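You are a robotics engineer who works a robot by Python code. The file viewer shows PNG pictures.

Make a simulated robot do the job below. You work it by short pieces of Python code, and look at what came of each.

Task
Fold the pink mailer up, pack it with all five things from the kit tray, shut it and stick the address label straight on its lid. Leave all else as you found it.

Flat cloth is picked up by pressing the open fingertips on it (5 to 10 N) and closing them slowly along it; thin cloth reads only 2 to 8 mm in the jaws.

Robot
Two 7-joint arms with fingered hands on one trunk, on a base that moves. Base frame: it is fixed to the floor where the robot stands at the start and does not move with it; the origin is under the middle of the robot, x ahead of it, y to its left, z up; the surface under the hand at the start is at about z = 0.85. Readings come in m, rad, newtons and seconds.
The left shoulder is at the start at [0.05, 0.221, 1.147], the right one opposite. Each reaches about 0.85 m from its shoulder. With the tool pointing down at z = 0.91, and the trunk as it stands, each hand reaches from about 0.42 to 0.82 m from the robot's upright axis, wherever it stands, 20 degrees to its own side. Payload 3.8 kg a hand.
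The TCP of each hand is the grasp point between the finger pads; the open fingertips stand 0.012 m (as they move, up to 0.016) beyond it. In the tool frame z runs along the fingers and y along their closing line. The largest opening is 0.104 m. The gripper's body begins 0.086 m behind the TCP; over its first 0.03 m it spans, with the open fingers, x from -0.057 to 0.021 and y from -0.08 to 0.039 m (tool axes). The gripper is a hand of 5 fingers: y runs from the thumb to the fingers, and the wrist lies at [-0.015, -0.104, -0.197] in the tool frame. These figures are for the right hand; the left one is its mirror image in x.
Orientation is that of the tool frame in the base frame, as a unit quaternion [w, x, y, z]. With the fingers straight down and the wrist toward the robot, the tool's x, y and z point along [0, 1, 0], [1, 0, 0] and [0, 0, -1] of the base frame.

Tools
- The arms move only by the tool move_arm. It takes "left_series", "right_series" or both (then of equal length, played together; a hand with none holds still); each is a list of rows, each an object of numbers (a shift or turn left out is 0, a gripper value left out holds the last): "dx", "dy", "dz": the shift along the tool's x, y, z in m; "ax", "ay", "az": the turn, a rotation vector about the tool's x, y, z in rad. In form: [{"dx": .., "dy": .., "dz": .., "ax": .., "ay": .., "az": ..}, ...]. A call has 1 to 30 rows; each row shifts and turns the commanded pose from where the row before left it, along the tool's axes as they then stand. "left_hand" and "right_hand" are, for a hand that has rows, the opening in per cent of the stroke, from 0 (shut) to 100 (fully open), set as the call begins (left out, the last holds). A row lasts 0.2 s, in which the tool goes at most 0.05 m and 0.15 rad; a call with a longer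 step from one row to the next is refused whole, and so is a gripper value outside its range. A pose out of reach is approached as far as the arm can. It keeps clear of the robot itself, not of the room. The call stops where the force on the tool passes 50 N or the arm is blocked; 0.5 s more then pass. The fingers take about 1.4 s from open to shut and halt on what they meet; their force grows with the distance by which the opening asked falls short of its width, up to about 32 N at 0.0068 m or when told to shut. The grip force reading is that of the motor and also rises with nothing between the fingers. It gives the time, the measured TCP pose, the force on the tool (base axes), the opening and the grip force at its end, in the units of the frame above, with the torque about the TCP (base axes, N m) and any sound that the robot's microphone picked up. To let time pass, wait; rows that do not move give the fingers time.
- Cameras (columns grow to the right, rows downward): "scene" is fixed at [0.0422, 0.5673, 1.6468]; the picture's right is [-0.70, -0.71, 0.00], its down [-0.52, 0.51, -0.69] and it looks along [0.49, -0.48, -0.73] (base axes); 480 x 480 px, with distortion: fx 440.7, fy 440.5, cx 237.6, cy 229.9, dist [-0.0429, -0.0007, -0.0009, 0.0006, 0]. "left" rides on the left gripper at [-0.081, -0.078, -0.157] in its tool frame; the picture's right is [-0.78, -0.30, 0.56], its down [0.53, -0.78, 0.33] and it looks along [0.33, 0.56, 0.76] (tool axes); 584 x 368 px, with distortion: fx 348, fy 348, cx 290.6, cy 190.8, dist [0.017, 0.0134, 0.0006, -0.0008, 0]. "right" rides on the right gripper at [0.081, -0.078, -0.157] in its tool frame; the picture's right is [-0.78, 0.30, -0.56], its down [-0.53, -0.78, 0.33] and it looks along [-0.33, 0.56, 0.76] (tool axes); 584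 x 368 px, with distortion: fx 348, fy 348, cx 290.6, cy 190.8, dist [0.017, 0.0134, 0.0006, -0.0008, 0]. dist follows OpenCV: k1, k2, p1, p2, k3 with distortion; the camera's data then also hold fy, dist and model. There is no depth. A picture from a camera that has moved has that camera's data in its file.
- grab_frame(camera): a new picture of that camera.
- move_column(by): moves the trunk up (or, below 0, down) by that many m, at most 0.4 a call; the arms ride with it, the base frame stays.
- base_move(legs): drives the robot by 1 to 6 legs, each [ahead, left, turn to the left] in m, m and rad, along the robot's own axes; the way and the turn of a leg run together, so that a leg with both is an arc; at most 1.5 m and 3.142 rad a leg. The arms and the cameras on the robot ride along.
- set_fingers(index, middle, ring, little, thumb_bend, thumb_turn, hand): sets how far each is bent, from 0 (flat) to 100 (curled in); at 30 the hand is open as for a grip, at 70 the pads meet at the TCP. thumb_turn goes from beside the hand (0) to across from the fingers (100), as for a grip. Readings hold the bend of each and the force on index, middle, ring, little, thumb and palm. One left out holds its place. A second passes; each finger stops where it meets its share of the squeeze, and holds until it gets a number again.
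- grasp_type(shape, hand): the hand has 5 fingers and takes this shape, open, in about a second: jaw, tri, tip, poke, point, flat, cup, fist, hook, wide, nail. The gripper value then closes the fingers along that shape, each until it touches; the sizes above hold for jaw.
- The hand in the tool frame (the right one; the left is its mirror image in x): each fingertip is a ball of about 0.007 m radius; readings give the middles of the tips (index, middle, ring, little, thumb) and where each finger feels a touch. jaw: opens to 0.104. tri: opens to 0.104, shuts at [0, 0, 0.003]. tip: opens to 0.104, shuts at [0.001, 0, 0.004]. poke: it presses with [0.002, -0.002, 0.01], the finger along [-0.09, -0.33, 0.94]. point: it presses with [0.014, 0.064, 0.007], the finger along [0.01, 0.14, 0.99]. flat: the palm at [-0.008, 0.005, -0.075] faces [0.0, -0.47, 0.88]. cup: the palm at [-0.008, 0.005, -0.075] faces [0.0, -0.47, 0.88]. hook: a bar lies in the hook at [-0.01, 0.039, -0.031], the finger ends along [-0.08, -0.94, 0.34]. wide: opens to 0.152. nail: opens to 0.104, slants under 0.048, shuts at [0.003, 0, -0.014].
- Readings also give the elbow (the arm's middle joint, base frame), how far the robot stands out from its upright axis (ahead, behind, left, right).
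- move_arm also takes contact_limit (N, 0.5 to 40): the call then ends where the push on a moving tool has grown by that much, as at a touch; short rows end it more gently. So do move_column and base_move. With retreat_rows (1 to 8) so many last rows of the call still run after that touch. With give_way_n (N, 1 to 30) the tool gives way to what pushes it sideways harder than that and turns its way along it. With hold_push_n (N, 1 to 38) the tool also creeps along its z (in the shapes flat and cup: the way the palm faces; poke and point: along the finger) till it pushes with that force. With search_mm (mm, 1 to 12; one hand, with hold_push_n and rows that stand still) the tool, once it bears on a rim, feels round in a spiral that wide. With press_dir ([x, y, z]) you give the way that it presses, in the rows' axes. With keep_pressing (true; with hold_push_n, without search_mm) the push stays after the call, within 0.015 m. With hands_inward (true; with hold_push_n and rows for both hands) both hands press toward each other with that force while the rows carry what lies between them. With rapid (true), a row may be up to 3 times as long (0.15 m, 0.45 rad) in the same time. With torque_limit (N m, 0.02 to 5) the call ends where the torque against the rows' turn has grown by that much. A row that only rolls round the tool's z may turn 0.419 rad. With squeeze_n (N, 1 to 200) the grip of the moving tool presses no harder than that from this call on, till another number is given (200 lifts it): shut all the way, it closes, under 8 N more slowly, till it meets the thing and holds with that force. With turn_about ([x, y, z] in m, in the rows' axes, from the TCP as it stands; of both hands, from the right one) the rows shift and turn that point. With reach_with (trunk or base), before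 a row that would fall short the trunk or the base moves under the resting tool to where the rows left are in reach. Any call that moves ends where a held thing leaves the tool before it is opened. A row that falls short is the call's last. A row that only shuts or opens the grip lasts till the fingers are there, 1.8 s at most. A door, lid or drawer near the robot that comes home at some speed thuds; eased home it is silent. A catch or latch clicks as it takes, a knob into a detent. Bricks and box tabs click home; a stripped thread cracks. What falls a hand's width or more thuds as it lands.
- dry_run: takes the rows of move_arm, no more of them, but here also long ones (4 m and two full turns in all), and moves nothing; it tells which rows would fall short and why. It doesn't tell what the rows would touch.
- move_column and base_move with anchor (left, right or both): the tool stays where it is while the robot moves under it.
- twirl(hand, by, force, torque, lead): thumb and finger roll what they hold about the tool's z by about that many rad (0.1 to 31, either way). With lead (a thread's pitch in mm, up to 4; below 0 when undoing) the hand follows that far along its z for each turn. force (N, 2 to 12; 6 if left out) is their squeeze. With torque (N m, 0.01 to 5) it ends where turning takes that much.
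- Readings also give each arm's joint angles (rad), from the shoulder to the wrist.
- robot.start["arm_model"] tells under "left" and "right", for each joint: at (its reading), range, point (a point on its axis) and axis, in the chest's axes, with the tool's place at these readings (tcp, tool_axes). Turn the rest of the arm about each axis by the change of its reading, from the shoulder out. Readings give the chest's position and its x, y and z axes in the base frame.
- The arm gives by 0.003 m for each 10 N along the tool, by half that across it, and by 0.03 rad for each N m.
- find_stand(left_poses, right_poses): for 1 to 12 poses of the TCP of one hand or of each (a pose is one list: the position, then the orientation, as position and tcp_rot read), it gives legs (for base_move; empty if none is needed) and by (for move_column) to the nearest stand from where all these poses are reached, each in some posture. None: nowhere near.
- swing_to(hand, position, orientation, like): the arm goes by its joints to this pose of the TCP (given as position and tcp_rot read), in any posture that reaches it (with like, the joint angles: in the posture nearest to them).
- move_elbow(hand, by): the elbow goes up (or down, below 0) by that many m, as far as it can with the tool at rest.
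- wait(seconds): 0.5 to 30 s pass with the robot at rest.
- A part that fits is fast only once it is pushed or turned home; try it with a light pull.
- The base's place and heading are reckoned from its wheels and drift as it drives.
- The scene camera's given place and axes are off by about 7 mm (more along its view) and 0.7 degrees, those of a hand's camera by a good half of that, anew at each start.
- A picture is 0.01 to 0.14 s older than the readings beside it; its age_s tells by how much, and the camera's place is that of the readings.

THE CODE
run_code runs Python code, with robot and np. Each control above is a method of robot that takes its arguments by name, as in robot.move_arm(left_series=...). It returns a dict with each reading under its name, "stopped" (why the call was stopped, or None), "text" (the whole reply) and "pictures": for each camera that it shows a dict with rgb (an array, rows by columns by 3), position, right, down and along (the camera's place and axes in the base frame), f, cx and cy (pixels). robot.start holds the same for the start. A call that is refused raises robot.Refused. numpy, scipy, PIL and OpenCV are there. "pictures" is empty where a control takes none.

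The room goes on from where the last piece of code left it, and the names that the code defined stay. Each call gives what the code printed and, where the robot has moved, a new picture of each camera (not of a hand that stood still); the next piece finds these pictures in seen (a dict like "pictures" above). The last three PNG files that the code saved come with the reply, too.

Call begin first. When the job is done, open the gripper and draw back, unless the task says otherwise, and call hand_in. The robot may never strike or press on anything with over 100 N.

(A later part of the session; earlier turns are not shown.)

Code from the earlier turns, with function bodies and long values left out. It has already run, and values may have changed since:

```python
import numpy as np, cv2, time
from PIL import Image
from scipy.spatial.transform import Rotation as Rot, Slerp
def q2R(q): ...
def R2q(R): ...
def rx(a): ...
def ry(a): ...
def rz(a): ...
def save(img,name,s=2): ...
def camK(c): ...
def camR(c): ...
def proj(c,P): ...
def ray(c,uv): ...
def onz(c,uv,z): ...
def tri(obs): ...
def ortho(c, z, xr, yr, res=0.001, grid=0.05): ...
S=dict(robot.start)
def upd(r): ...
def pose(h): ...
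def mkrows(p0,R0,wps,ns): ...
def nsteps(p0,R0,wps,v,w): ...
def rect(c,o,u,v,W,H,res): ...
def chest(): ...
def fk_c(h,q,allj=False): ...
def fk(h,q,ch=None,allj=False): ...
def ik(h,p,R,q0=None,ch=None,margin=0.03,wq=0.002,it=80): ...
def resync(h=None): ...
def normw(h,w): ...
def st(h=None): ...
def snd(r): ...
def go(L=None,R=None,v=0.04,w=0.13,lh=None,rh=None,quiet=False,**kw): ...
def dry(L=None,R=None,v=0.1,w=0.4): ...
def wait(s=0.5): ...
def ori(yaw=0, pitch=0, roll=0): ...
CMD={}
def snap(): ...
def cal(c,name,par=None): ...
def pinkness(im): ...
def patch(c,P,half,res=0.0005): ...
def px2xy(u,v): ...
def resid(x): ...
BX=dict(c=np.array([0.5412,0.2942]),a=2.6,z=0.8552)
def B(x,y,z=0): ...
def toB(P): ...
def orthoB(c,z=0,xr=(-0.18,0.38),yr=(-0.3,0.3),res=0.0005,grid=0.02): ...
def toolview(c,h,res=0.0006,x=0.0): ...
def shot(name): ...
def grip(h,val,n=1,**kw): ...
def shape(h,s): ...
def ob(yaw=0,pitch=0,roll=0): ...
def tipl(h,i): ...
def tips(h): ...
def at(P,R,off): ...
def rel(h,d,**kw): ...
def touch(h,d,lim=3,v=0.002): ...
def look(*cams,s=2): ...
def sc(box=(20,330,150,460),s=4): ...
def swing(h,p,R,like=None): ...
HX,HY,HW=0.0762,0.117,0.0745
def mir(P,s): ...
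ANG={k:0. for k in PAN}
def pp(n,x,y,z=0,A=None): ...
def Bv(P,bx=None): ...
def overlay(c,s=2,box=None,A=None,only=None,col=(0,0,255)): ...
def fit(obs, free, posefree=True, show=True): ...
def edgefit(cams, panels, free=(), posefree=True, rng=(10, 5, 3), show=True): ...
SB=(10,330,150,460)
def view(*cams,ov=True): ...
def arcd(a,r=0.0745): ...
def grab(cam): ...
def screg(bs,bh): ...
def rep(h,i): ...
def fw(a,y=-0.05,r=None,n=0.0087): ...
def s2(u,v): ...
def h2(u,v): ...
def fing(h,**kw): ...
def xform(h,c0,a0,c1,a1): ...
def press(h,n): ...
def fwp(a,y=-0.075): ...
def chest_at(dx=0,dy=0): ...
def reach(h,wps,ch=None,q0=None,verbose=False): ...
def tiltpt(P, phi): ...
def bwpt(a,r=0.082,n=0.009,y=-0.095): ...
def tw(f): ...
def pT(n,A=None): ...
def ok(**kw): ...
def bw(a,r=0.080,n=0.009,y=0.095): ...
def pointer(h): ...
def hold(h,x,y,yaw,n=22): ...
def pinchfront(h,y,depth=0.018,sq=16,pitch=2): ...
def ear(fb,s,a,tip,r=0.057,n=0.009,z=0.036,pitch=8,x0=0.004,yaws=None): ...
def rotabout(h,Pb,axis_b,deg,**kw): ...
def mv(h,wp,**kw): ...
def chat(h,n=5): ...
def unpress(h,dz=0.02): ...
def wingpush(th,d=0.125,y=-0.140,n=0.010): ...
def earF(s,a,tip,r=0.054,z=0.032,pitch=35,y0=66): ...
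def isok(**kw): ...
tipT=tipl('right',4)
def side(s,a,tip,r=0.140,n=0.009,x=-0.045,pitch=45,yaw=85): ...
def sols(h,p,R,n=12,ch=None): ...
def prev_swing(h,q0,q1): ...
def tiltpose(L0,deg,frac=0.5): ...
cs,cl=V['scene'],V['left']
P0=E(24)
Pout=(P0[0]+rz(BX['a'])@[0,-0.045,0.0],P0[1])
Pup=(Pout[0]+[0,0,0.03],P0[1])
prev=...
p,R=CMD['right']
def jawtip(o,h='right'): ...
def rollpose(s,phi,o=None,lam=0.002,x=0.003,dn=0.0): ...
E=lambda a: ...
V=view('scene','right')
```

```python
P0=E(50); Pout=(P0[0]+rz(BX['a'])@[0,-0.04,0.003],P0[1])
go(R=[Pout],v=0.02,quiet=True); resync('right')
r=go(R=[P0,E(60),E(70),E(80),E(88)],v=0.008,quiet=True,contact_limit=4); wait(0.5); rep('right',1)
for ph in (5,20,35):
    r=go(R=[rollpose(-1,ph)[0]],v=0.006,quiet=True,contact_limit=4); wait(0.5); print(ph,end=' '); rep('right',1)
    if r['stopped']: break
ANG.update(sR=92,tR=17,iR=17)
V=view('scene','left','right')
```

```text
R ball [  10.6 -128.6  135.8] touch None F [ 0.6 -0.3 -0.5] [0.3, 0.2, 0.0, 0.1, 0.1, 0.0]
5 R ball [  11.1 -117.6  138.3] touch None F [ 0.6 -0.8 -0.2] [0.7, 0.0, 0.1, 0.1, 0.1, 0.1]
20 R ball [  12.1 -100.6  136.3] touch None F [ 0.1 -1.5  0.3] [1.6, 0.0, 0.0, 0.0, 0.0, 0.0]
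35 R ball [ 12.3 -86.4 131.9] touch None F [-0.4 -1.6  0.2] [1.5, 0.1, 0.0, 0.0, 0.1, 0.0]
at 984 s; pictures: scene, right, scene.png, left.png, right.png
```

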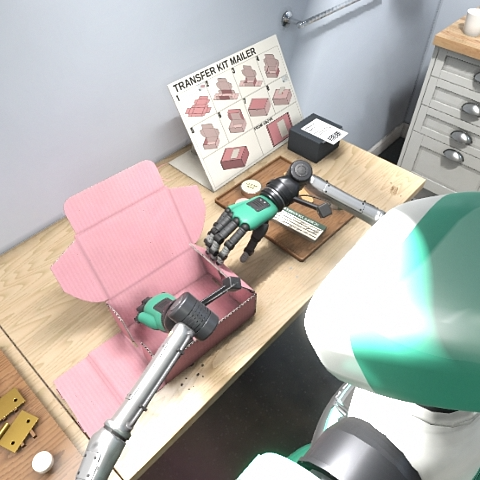

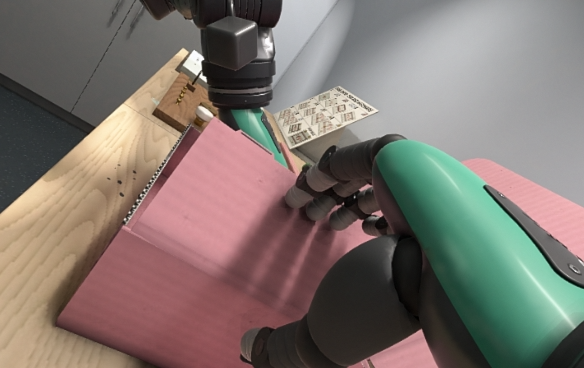

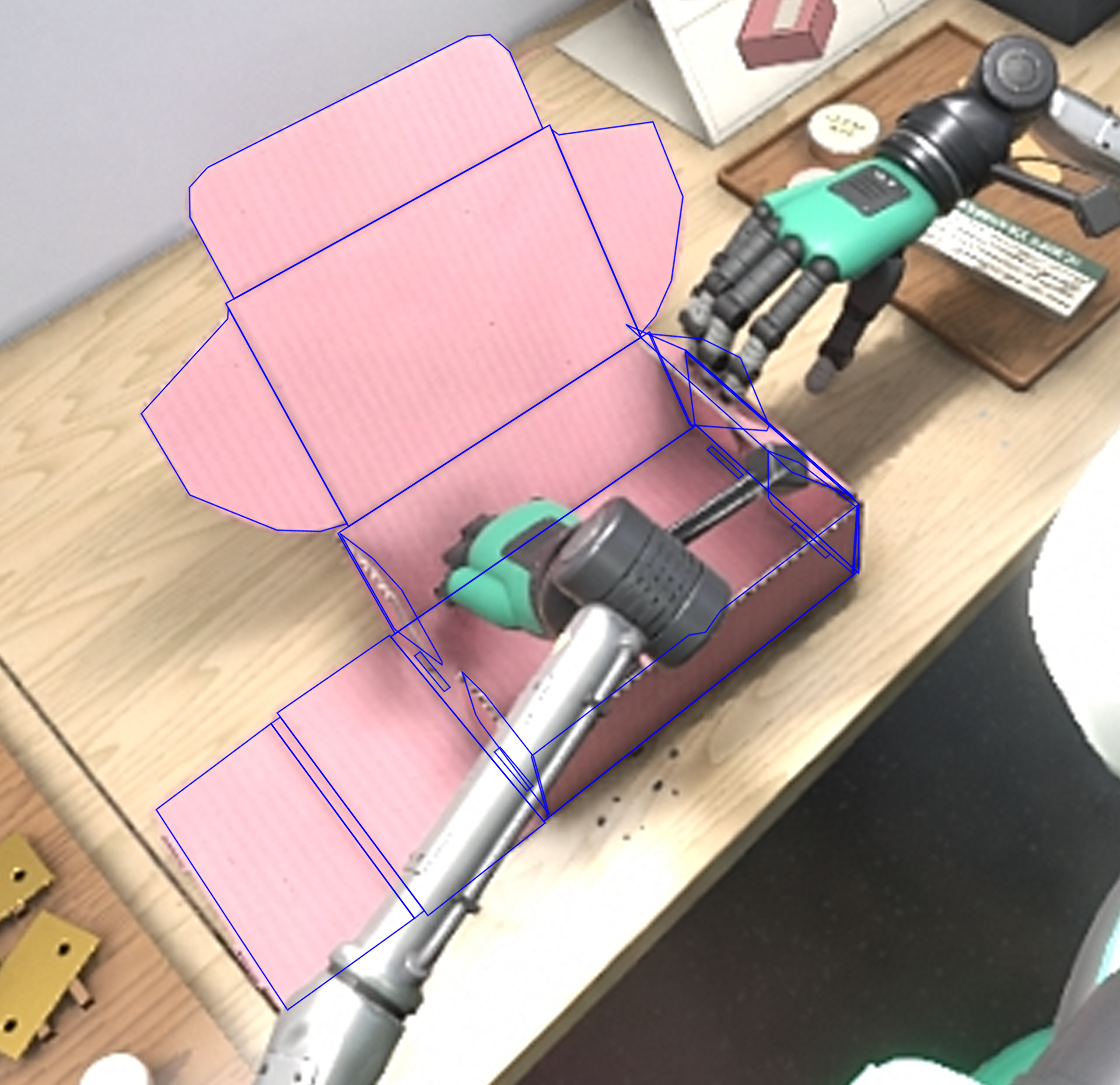

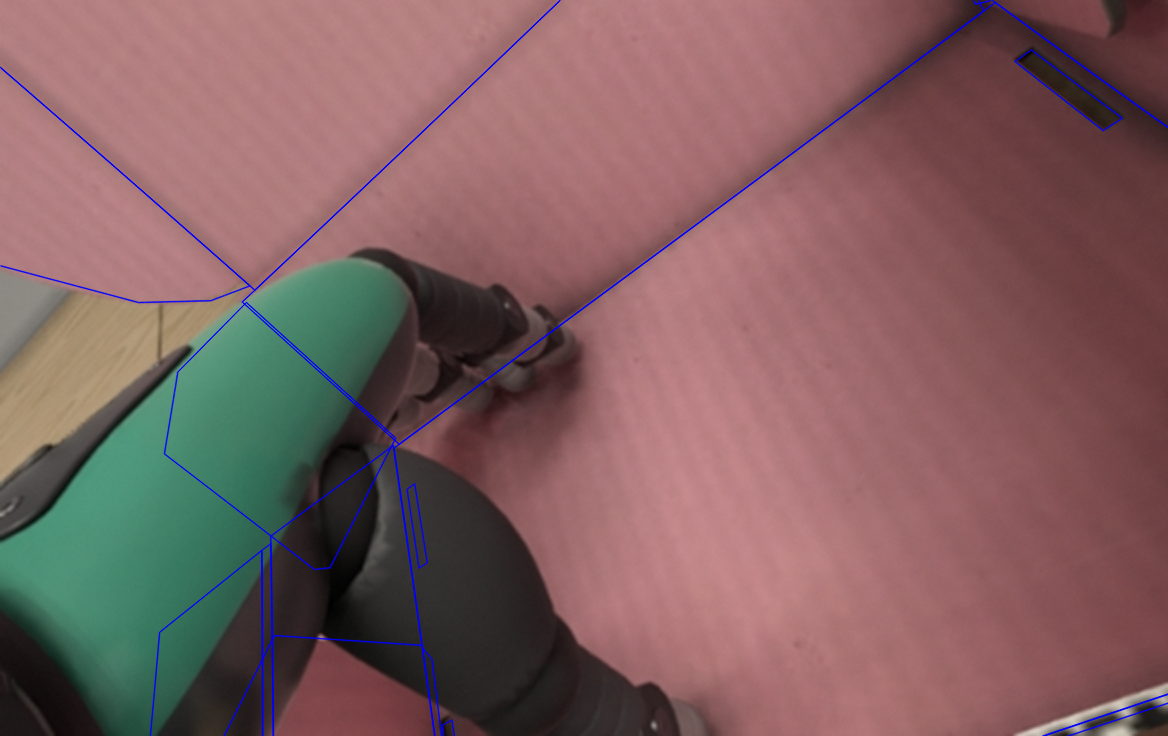

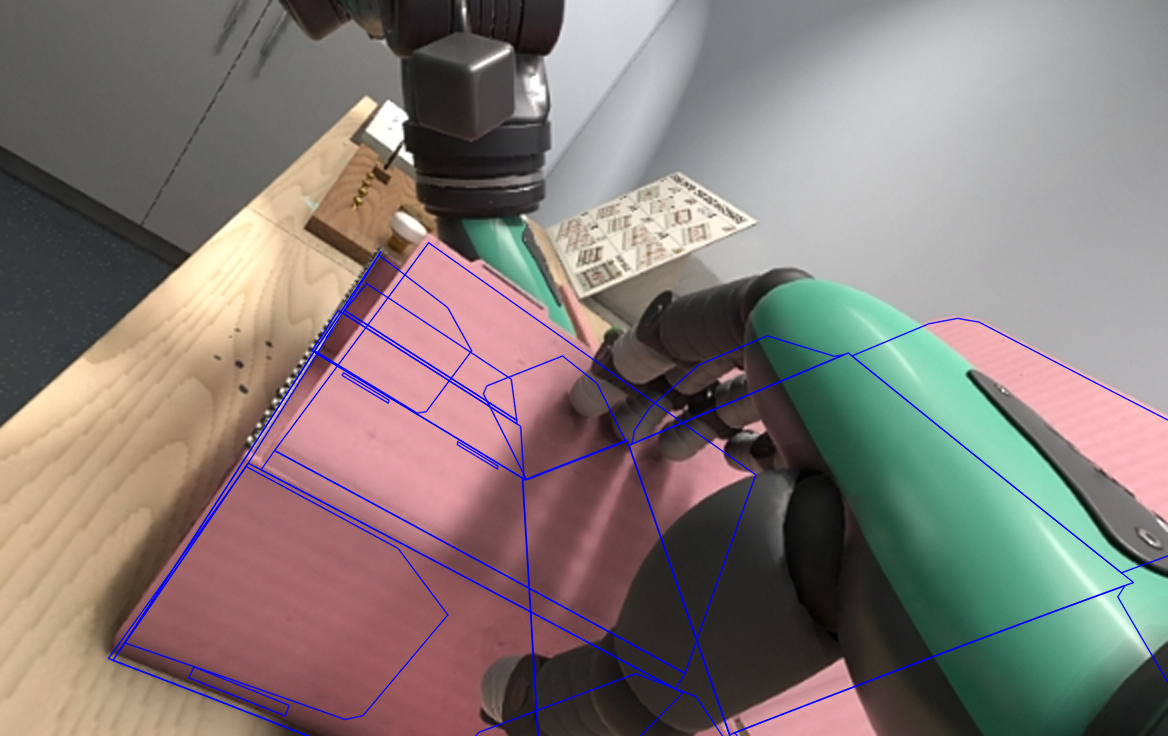

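```python
for ph in (50,65,80):
    r=go(R=[rollpose(-1,ph-7)[0],rollpose(-1,ph)[0]],v=0.006,quiet=True,contact_limit=4); wait(0.5); print(ph,end=' '); rep('right',0)
    assert not r['stopped']
for ph,o in ((90,0.65),(100,0.60)):
    P,o=rollpose(-1,ph,o=o)
    r=go(R=[P],rh=o*100,v=0.005,w=0.06,quiet=True); wait(0.5); print(ph,end=' '); rep('right',0); print(tips('right')[4]*1000)
ANG.update(sR=90,tR=50,iR=50,back=75)
V=view('scene','left','right')
```

```text
50 R ball [ -5.1 -72.8 123.1] touch None F [ 0.2 -2.2  1.3] [0.0, 2.2, 0.0, 0.1, 0.0, 0.0]
65 R ball [ -3.7 -64.8 111.8] touch None F [-0.6 -3.6  2.5] [0.0, 4.1, 0.0, 0.1, 0.0, 0.0]
STOPPED: stopped in row 3 (right hand): the force on the tool changed by as muc
 err [ 0.6 -4.4 11.6] 3.0 deg | R p [0.4723 0.1883 0.9469] z [ 0.02  0.48 -0.88] y [0.03 0.88 0.48] F [0.0, -1.3, 2.3] gap 0.0758 ff [0.1, 2.4, 0.0, 0.1, 0.1, 0.0]
80 R ball [ -4.5 -62.4 110.4] touch None F [ 0.2 -1.4  2.6] [0.0, 2.8, 0.0, 0.1, 0.1, 0.0]
Traceback (most recent call last):
  File "code123", line 3, in <module>
    assert not r['stopped']
           ^^^^^^^^^^^^^^^^
AssertionError
at 992 s; pictures: scene, right
```

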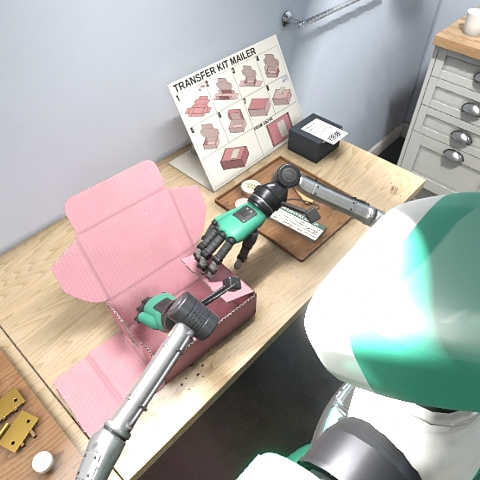

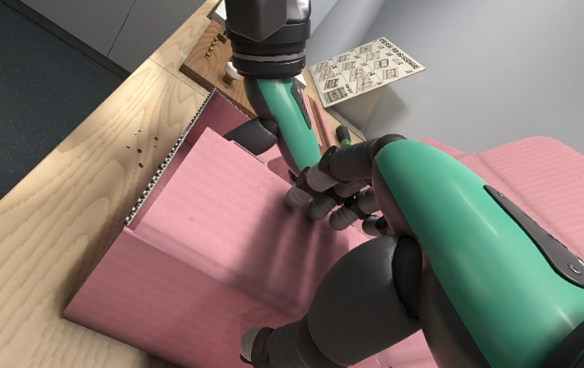

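```python
ANG.update(sR=92,tR=33,iR=33,back=60)
c=grab('scene'); Image.fromarray(overlay(c,3.5,SB)).save('max.png')
resync('right')
go(R=[rollpose(-1,ph)[0] for ph in (55,40,20,0)]+[E(80),E(68),E(58)],v=0.012,quiet=True)
rel('right',[0,-0.03,0.0],quiet=True)
ANG.update(sR=62,tR=12,iR=12)
V=view('scene','right')
```

```text
at 1000 s; pictures: scene, right, max.png, scene.png, right.png
```

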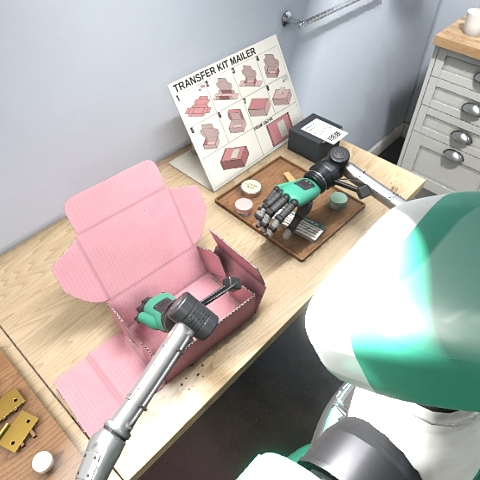

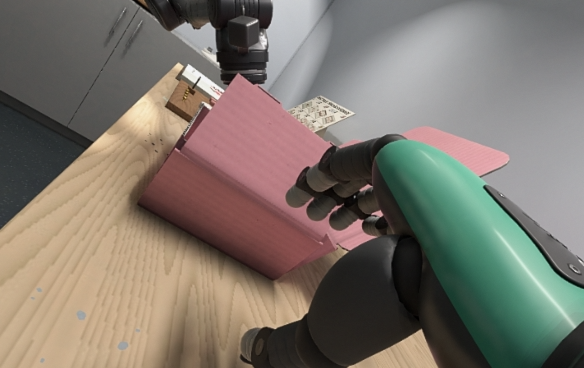

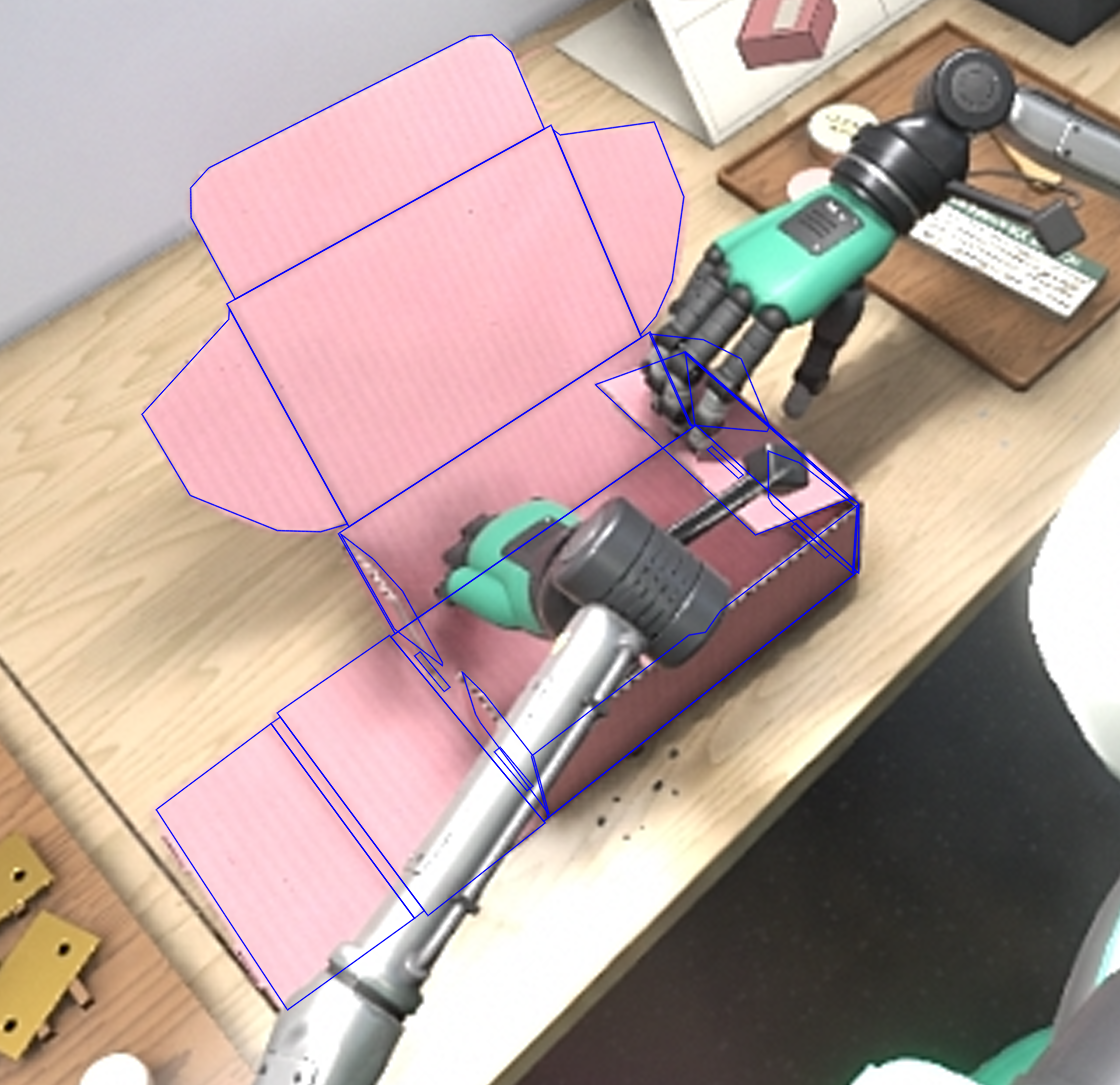

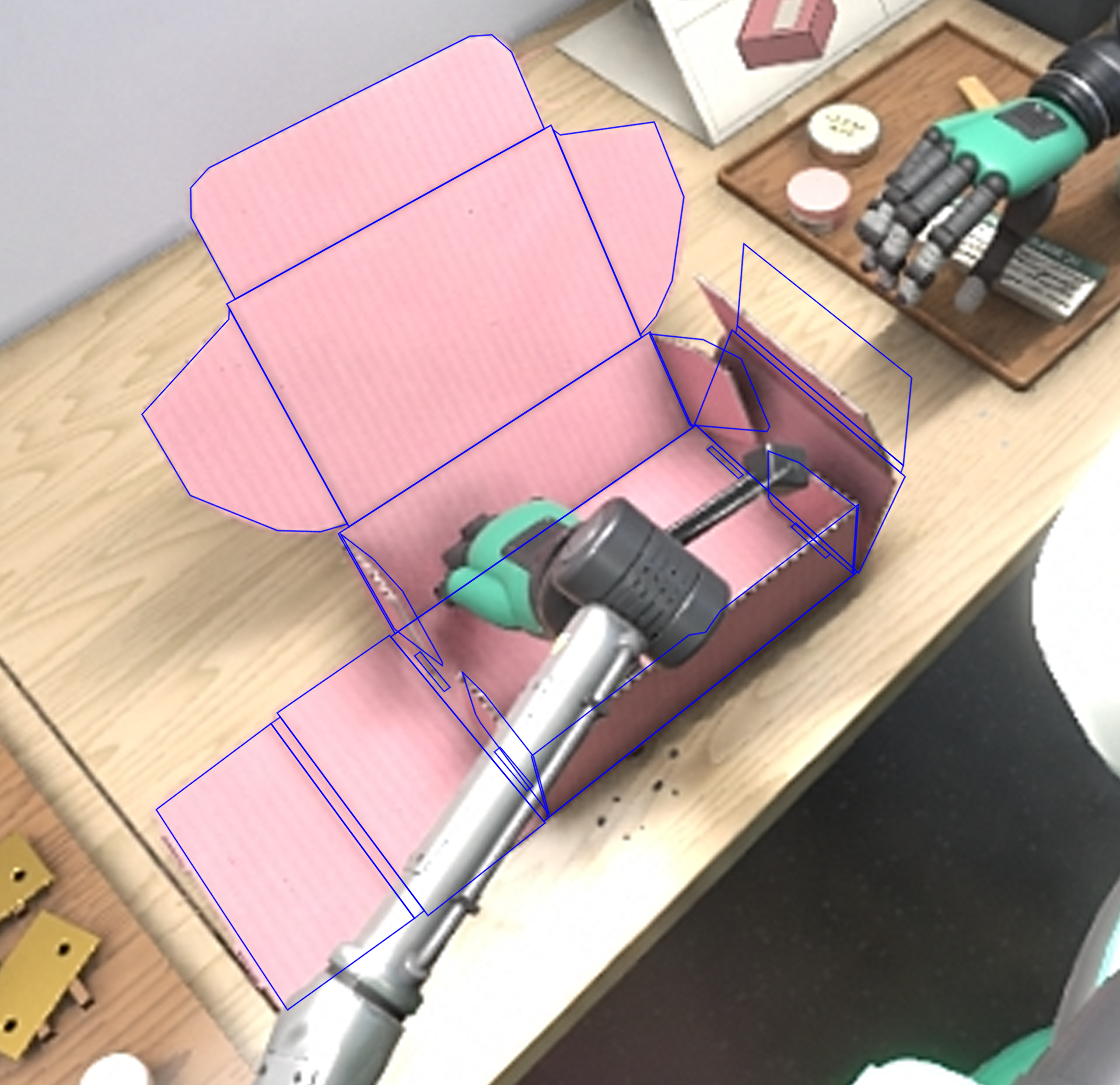

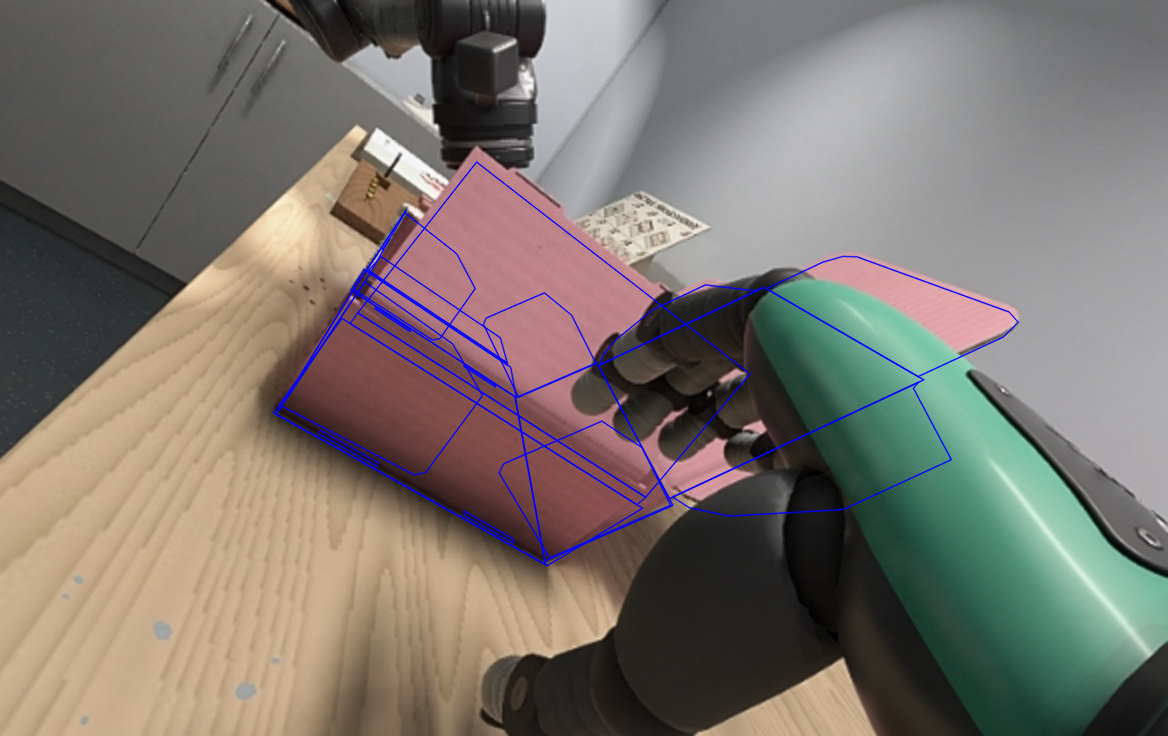

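```python
ANG.update(sR=68,tR=22,iR=22,ebL=88)
def rotB(P,Pb,axis_b,deg):
    p,R=P; C=B(*Pb); Q=Rot.from_rotvec(np.radians(deg)*(rz(BX['a'])@np.array(axis_b,float))).as_matrix()
    return (C+Q@(p-C),Q@R)
def earpinch(s,th,up=0.0,r=0.053,h=0.047,lean=15,Y=0.1135,pitch=3):
    P=(B(HX-r,s*Y,h),ob(-s*90,pitch)); P=rotB(P,(HX-r,s*Y,h),(0,1,0),-lean)
    P=(P[0]-up*P[1][:,2],P[1])
    return rotB(P,(HX,0,0),(0,1,0),90-th)
unpress('left',0.025)
mv('left',[(B(0.004,0.04,0.04),ob(0,0)),(B(0.0,0.04,0.125),None)],v=0.02,quiet=True); resync('left')
grip('left',35,n=3)
W=[(B(0.01,0.09,0.135),ob(-45,2)),earpinch(1,60,0.05)]
print(isok(L=W+[earpinch(1,60),earpinch(1,75),earpinch(1,91)]))
go(L=W,quiet=True); resync('left')
V=view('scene','left')
```

```text
err [  1.6   1.2 -10.7] 1.4 deg | L p [0.4808 0.3304 0.8759] z [ 0.01  0.   -1.  ] y [ 1.   -0.03  0.01] F [0.7, 0.9, 0.6] gap 0.1 ff [0.0, 0.1, 0.1, 0.0, 0.0, 0.1]
ok
at 1010 s; pictures: scene, left, scene.png, left.png
```

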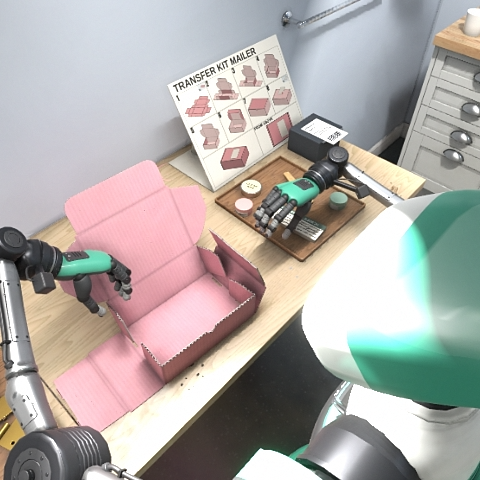

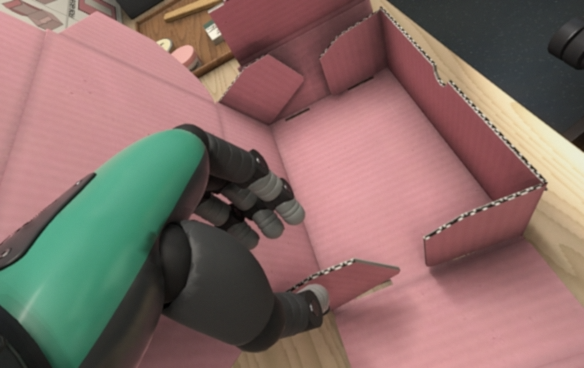

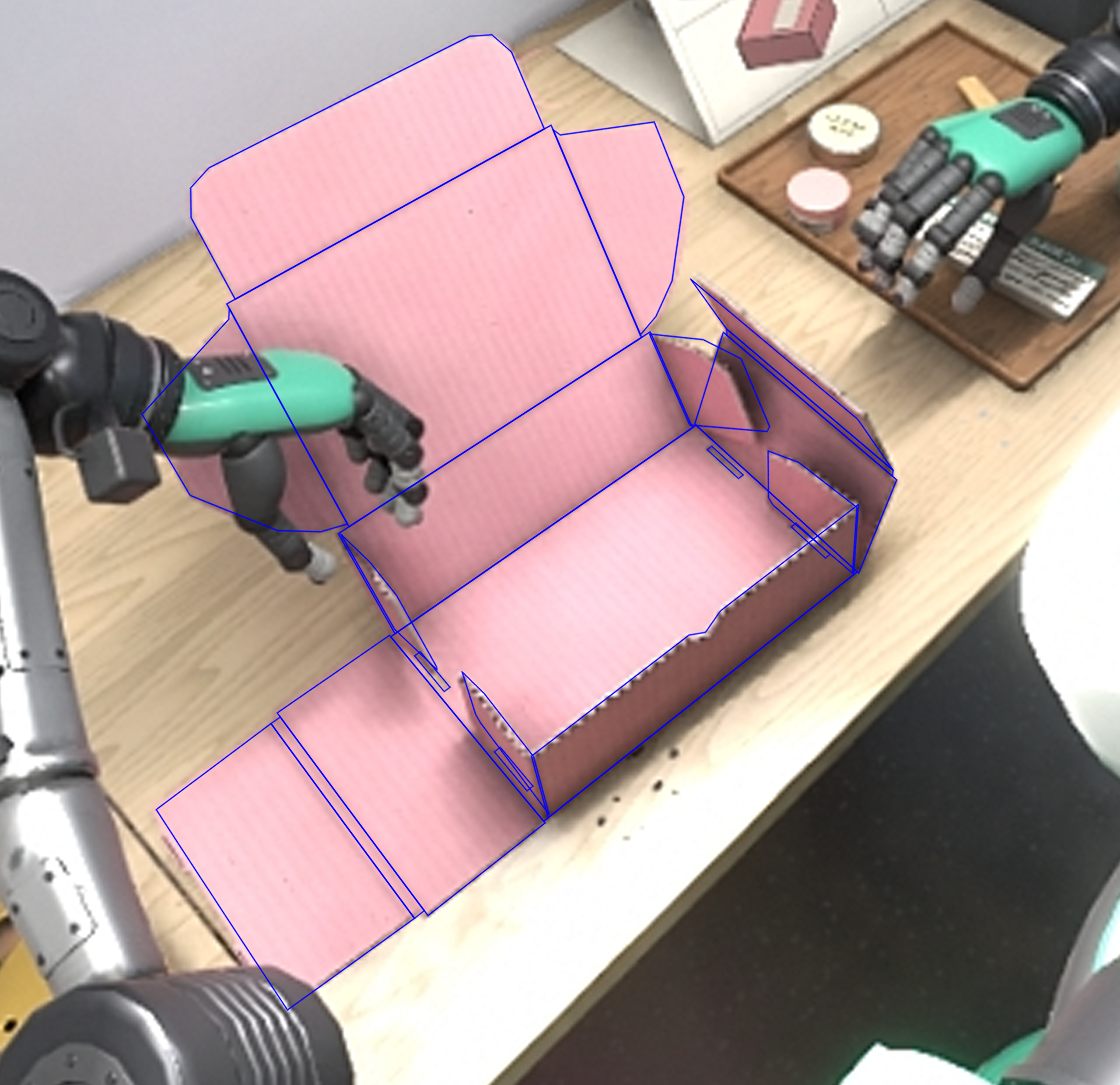

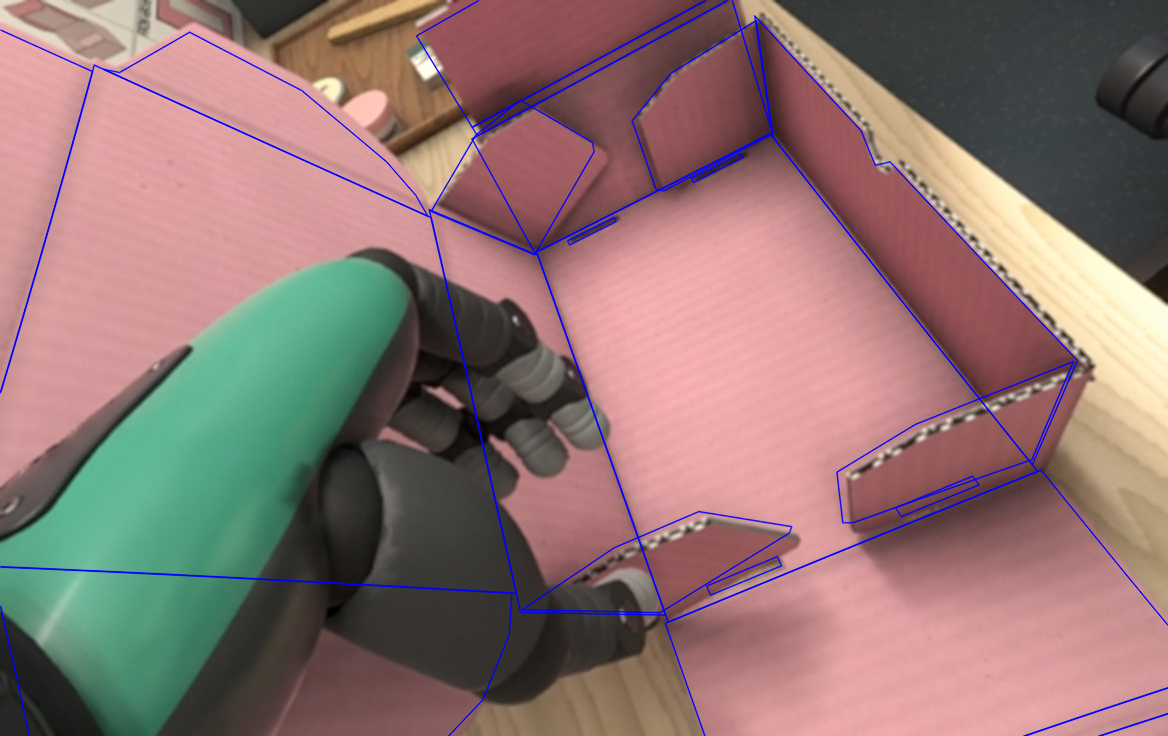

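```python
r=go(L=[earpinch(1,60,0.0,Y=0.1155)],v=0.008,contact_limit=2.5); assert not r['stopped']
grip('left',0,n=4,squeeze_n=24); wait(0.8); st('left'); print(tips('left')*1000)
r=go(L=[earpinch(1,t,Y=0.1145) for t in (67,74,81,87)],v=0.004,w=0.06,contact_limit=4); 
ANG['back']=87
V=view('scene','left')
```

```text
err [-1.   0.7  0.7] 0.4 deg | L p [0.5312 0.4041 0.9204] z [-0.26 -0.04 -0.96] y [-0.02 -1.    0.05] F [-0.2, -0.6, -1.2] gap 0.0349 ff [0.1, 0.0, 0.1, 0.0, 0.0, 0.0]
L p [0.5312 0.4041 0.9207] z [-0.26 -0.04 -0.96] y [-0.02 -1.    0.05] F [-0.1, 0.4, 0.7] gap 0.0001 ff [13.8, 5.2, 2.4, 0.0, 21.6, 0.1]
[[ 44.9908 109.6285  66.1604]
 [ 61.4651 112.0982  63.1721]
 [ 80.1471 113.0655  61.4322]
 [ 96.4363 115.1579  69.7082]
 [ 51.8456 122.8904  66.5387]]
 err [-0.5  0.3  2.2] 0.5 deg | L p [0.5036 0.4037 0.9044] z [ 0.2  -0.05 -0.98] y [-0.04 -1.    0.05] F [0.1, 0.4, 0.4] gap 0.0001 ff [15.3, 4.8, 2.4, 0.6, 23.5, 0.1]
at 1018 s; pictures: scene, left, scene.png, left.png
```

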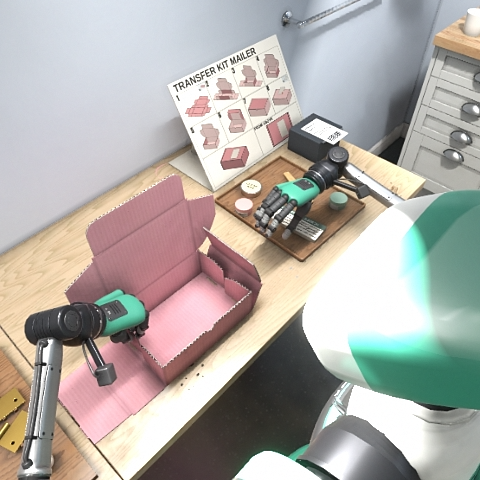

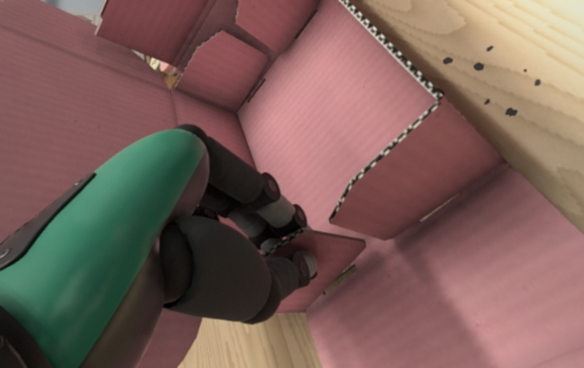

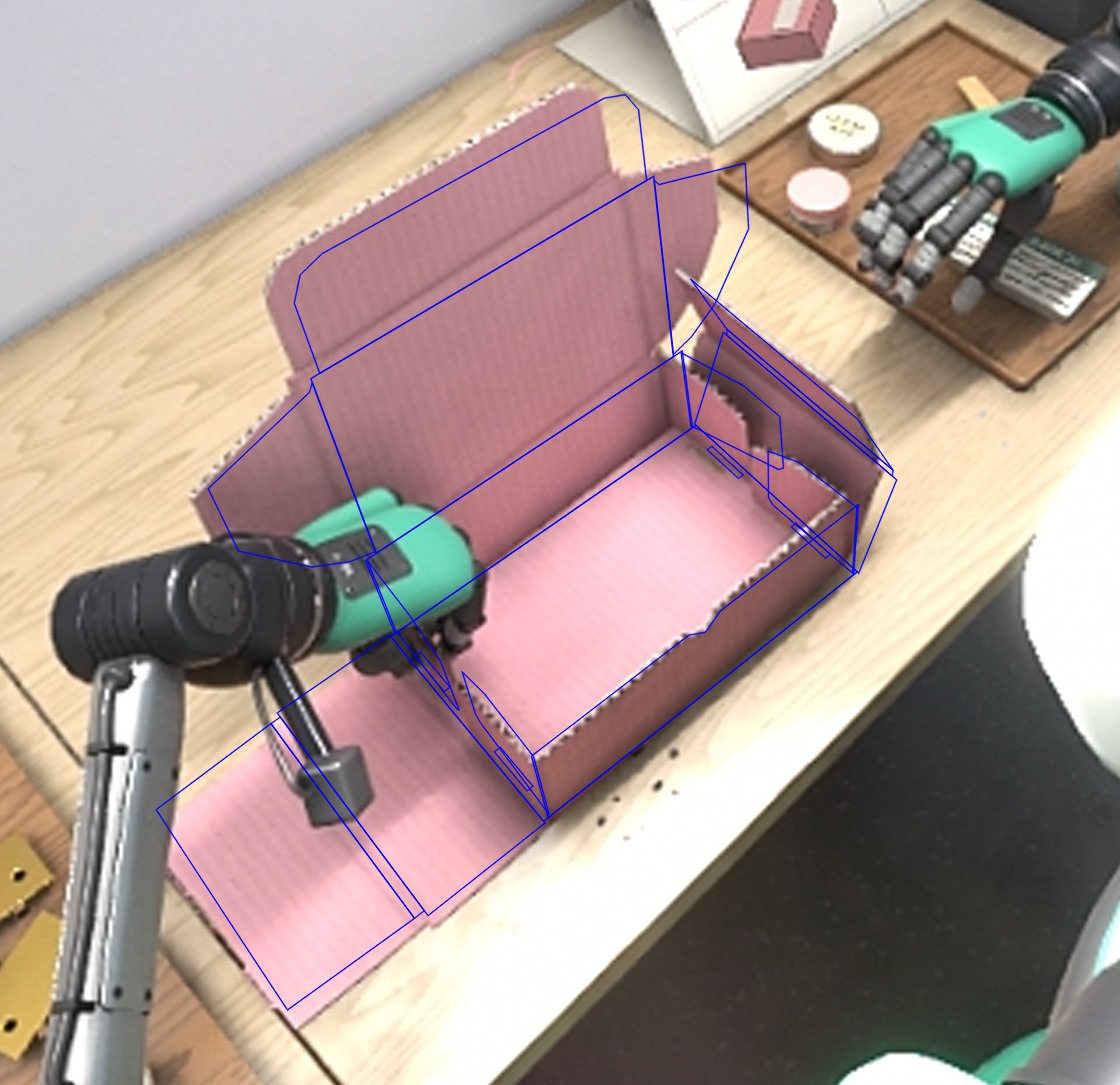

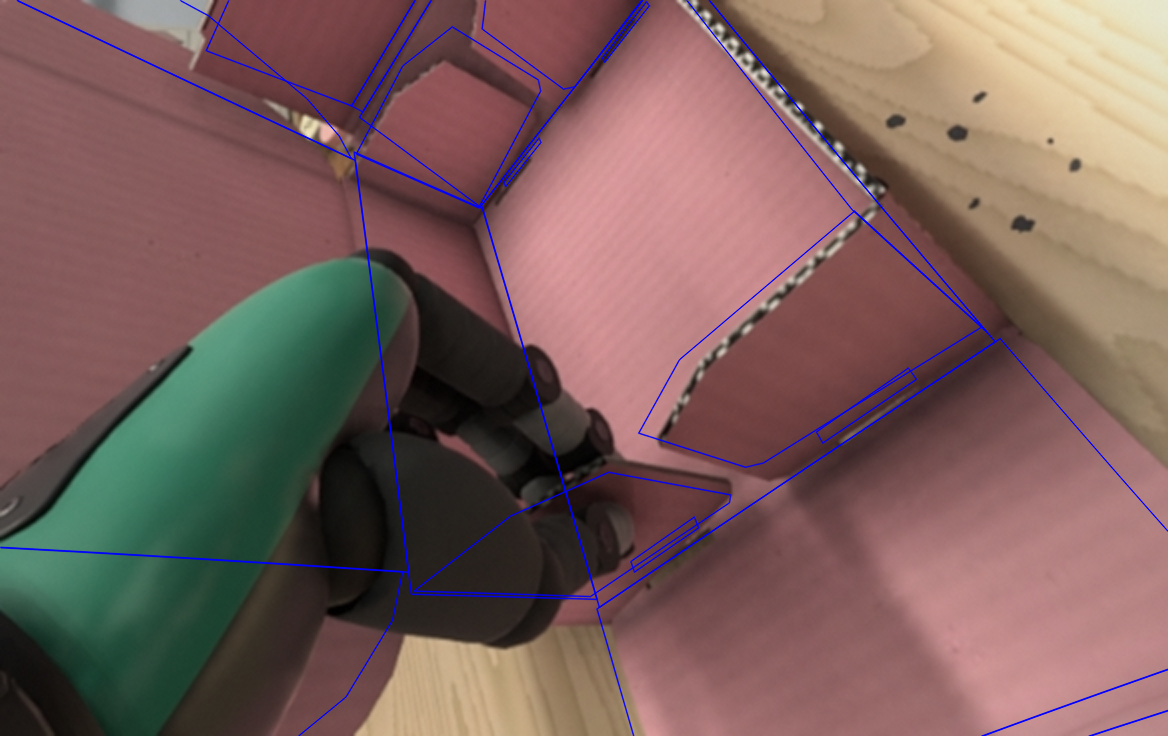

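```python
def pressdown(h,n,keep=True):
    R=pose(h)[1]; d=R.T@np.array([0,0,-1.])
    r=upd(robot.move_arm(**{h+'_series':[{}]*7},hold_push_n=n,keep_pressing=keep,press_dir=[float(a) for a in d])); snd(r); resync(h); st(h)
resync('left'); touch('left',[-0.004,0,-0.010],lim=3,v=0.0015)
pressdown('left',12); print(tips('left')*1000)
V=view('scene','left','right',ov=False)
```

```text
STOPPED: stopped in row 5 (left hand): the force on the tool changed by as much
 err [1.5 1.5 5.8] 0.2 deg | L p [0.5011 0.4053 0.9002] z [ 0.2  -0.06 -0.98] y [-0.04 -1.    0.05] F [-0.7, 0.1, 1.6] gap 0.0001 ff [14.1, 5.2, 3.0, 0.1, 22.2, 0.1]
L p [0.5004 0.4037 0.8977] z [ 0.21 -0.06 -0.98] y [-0.04 -1.    0.05] F [-3.7, -0.5, 13.6] gap 0.0001 ff [15.5, 6.2, 2.6, 0.0, 24.4, 0.0]
[[ 17.6593 108.4507  40.7679]
 [ 33.4512 110.8205  44.3411]
 [ 48.0358 113.5239  52.4498]
 [ 60.1908 113.7357  66.5066]
 [ 23.55   120.6939  42.1612]]
at 1021 s; pictures: scene, left, scene.png, left.png, right.png
```

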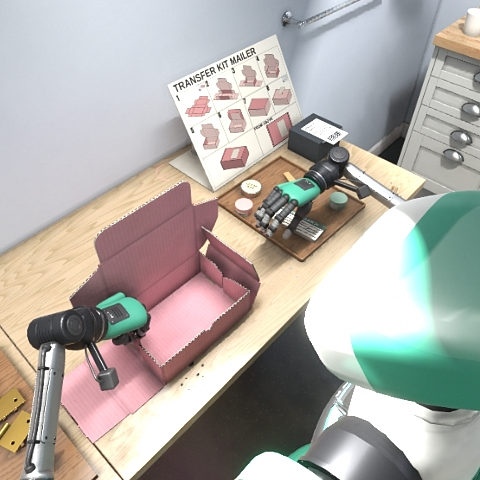

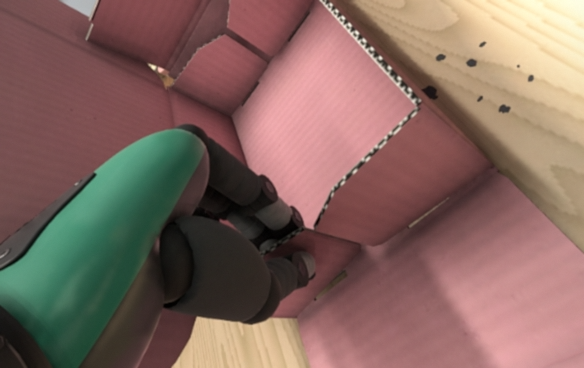

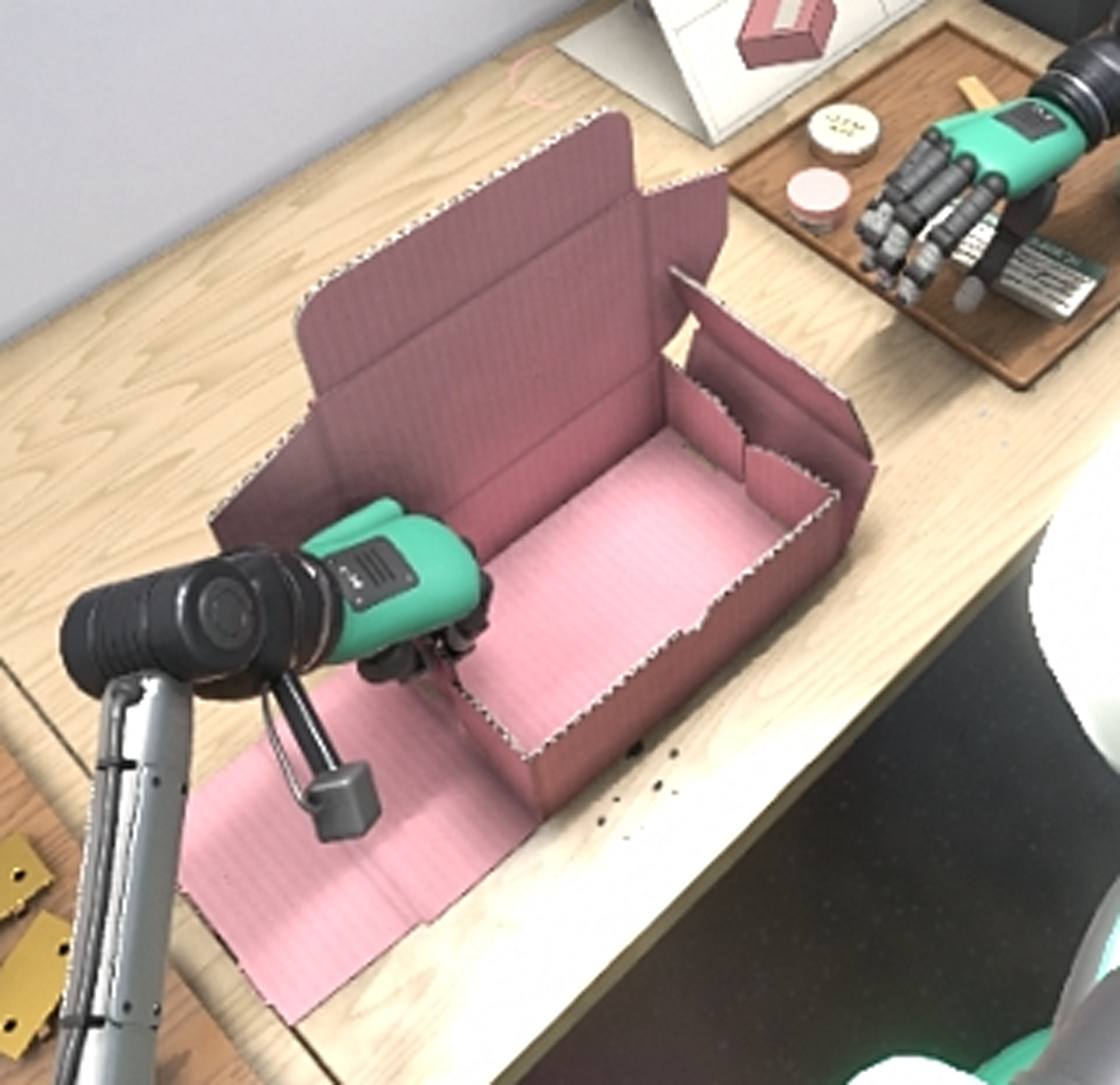

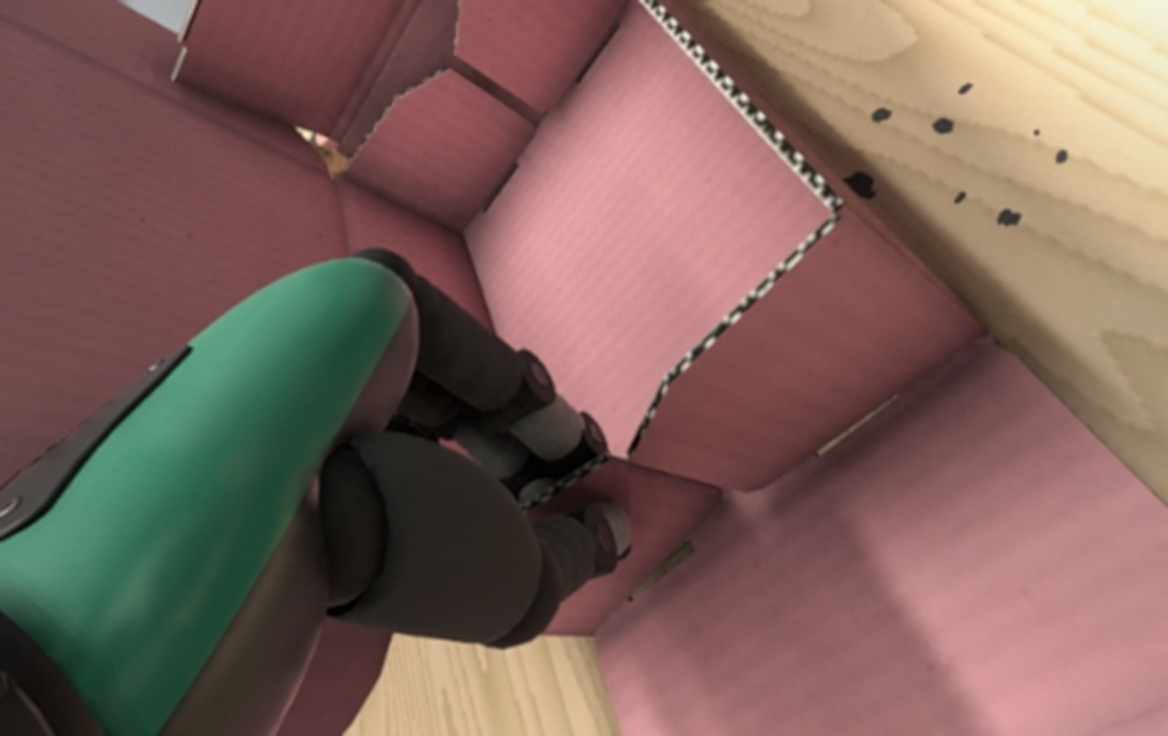

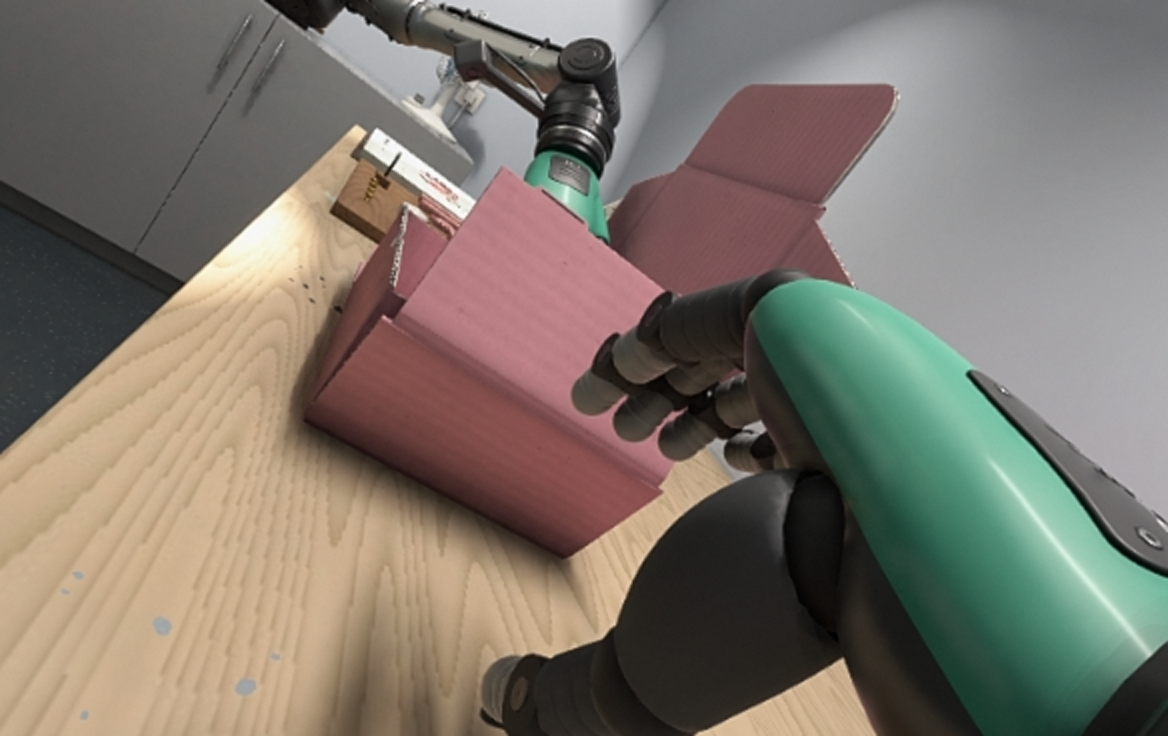

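```python
cs,cl,cr=V['scene'],V['left'],V['right']
ANG.update(back=91,tR=22)
fit([(cs,'iL',-.0705,.271,*s2(292,1024)),(cs,'sL',-.0775,.192,*s2(427,923)),(cs,'base',.0762,-.114,*s2(668,427)),(cs,'front',-.151,-.114,*s2(836,492)),(cs,'wL',.270,.172,*s2(210,523)),(cs,'wR',.270,-.172,*s2(726,168)),
(cr,'base',-.0775,-.119,*h2(305,418)),(cr,'base',.0775,-.119,*h2(566,558)),(cr,'sR',-.0775,-.192,*h2(386,317)),(cr,'iR',-.0705,-.271,*h2(501,167)),(cs,'iR',.0705,-.271,*s2(671,267)),
(cl,'base',-.0762,.116,*h2(988,336)),(cl,'base',.0762,-.113,*h2(464,233))],['back','front','sR','iR'])
print(pp('iR',0,-.198)*1000,pp('iR',0,-.256,-0.0085)*1000)
V=view('scene','left','right')
```

```text
BX {'c': array([0.4796, 0.2964]), 'a': np.float64(1.4036159946677373), 'z': 0.8525} {'back': np.float64(90.8), 'front': np.float64(90.9), 'sR': np.float64(69.7), 'iR': np.float64(13.8)} res [1.9 1.7 0.5 0.6 1.1 0.6 3.8 2.1 1.9 0.8 0.6 1.6 3.7]
[   0.     -142.8512   76.336 ] [   0.     -135.59    134.5041]
at 1021 s; pictures: scene.png, left.png, right.png
```

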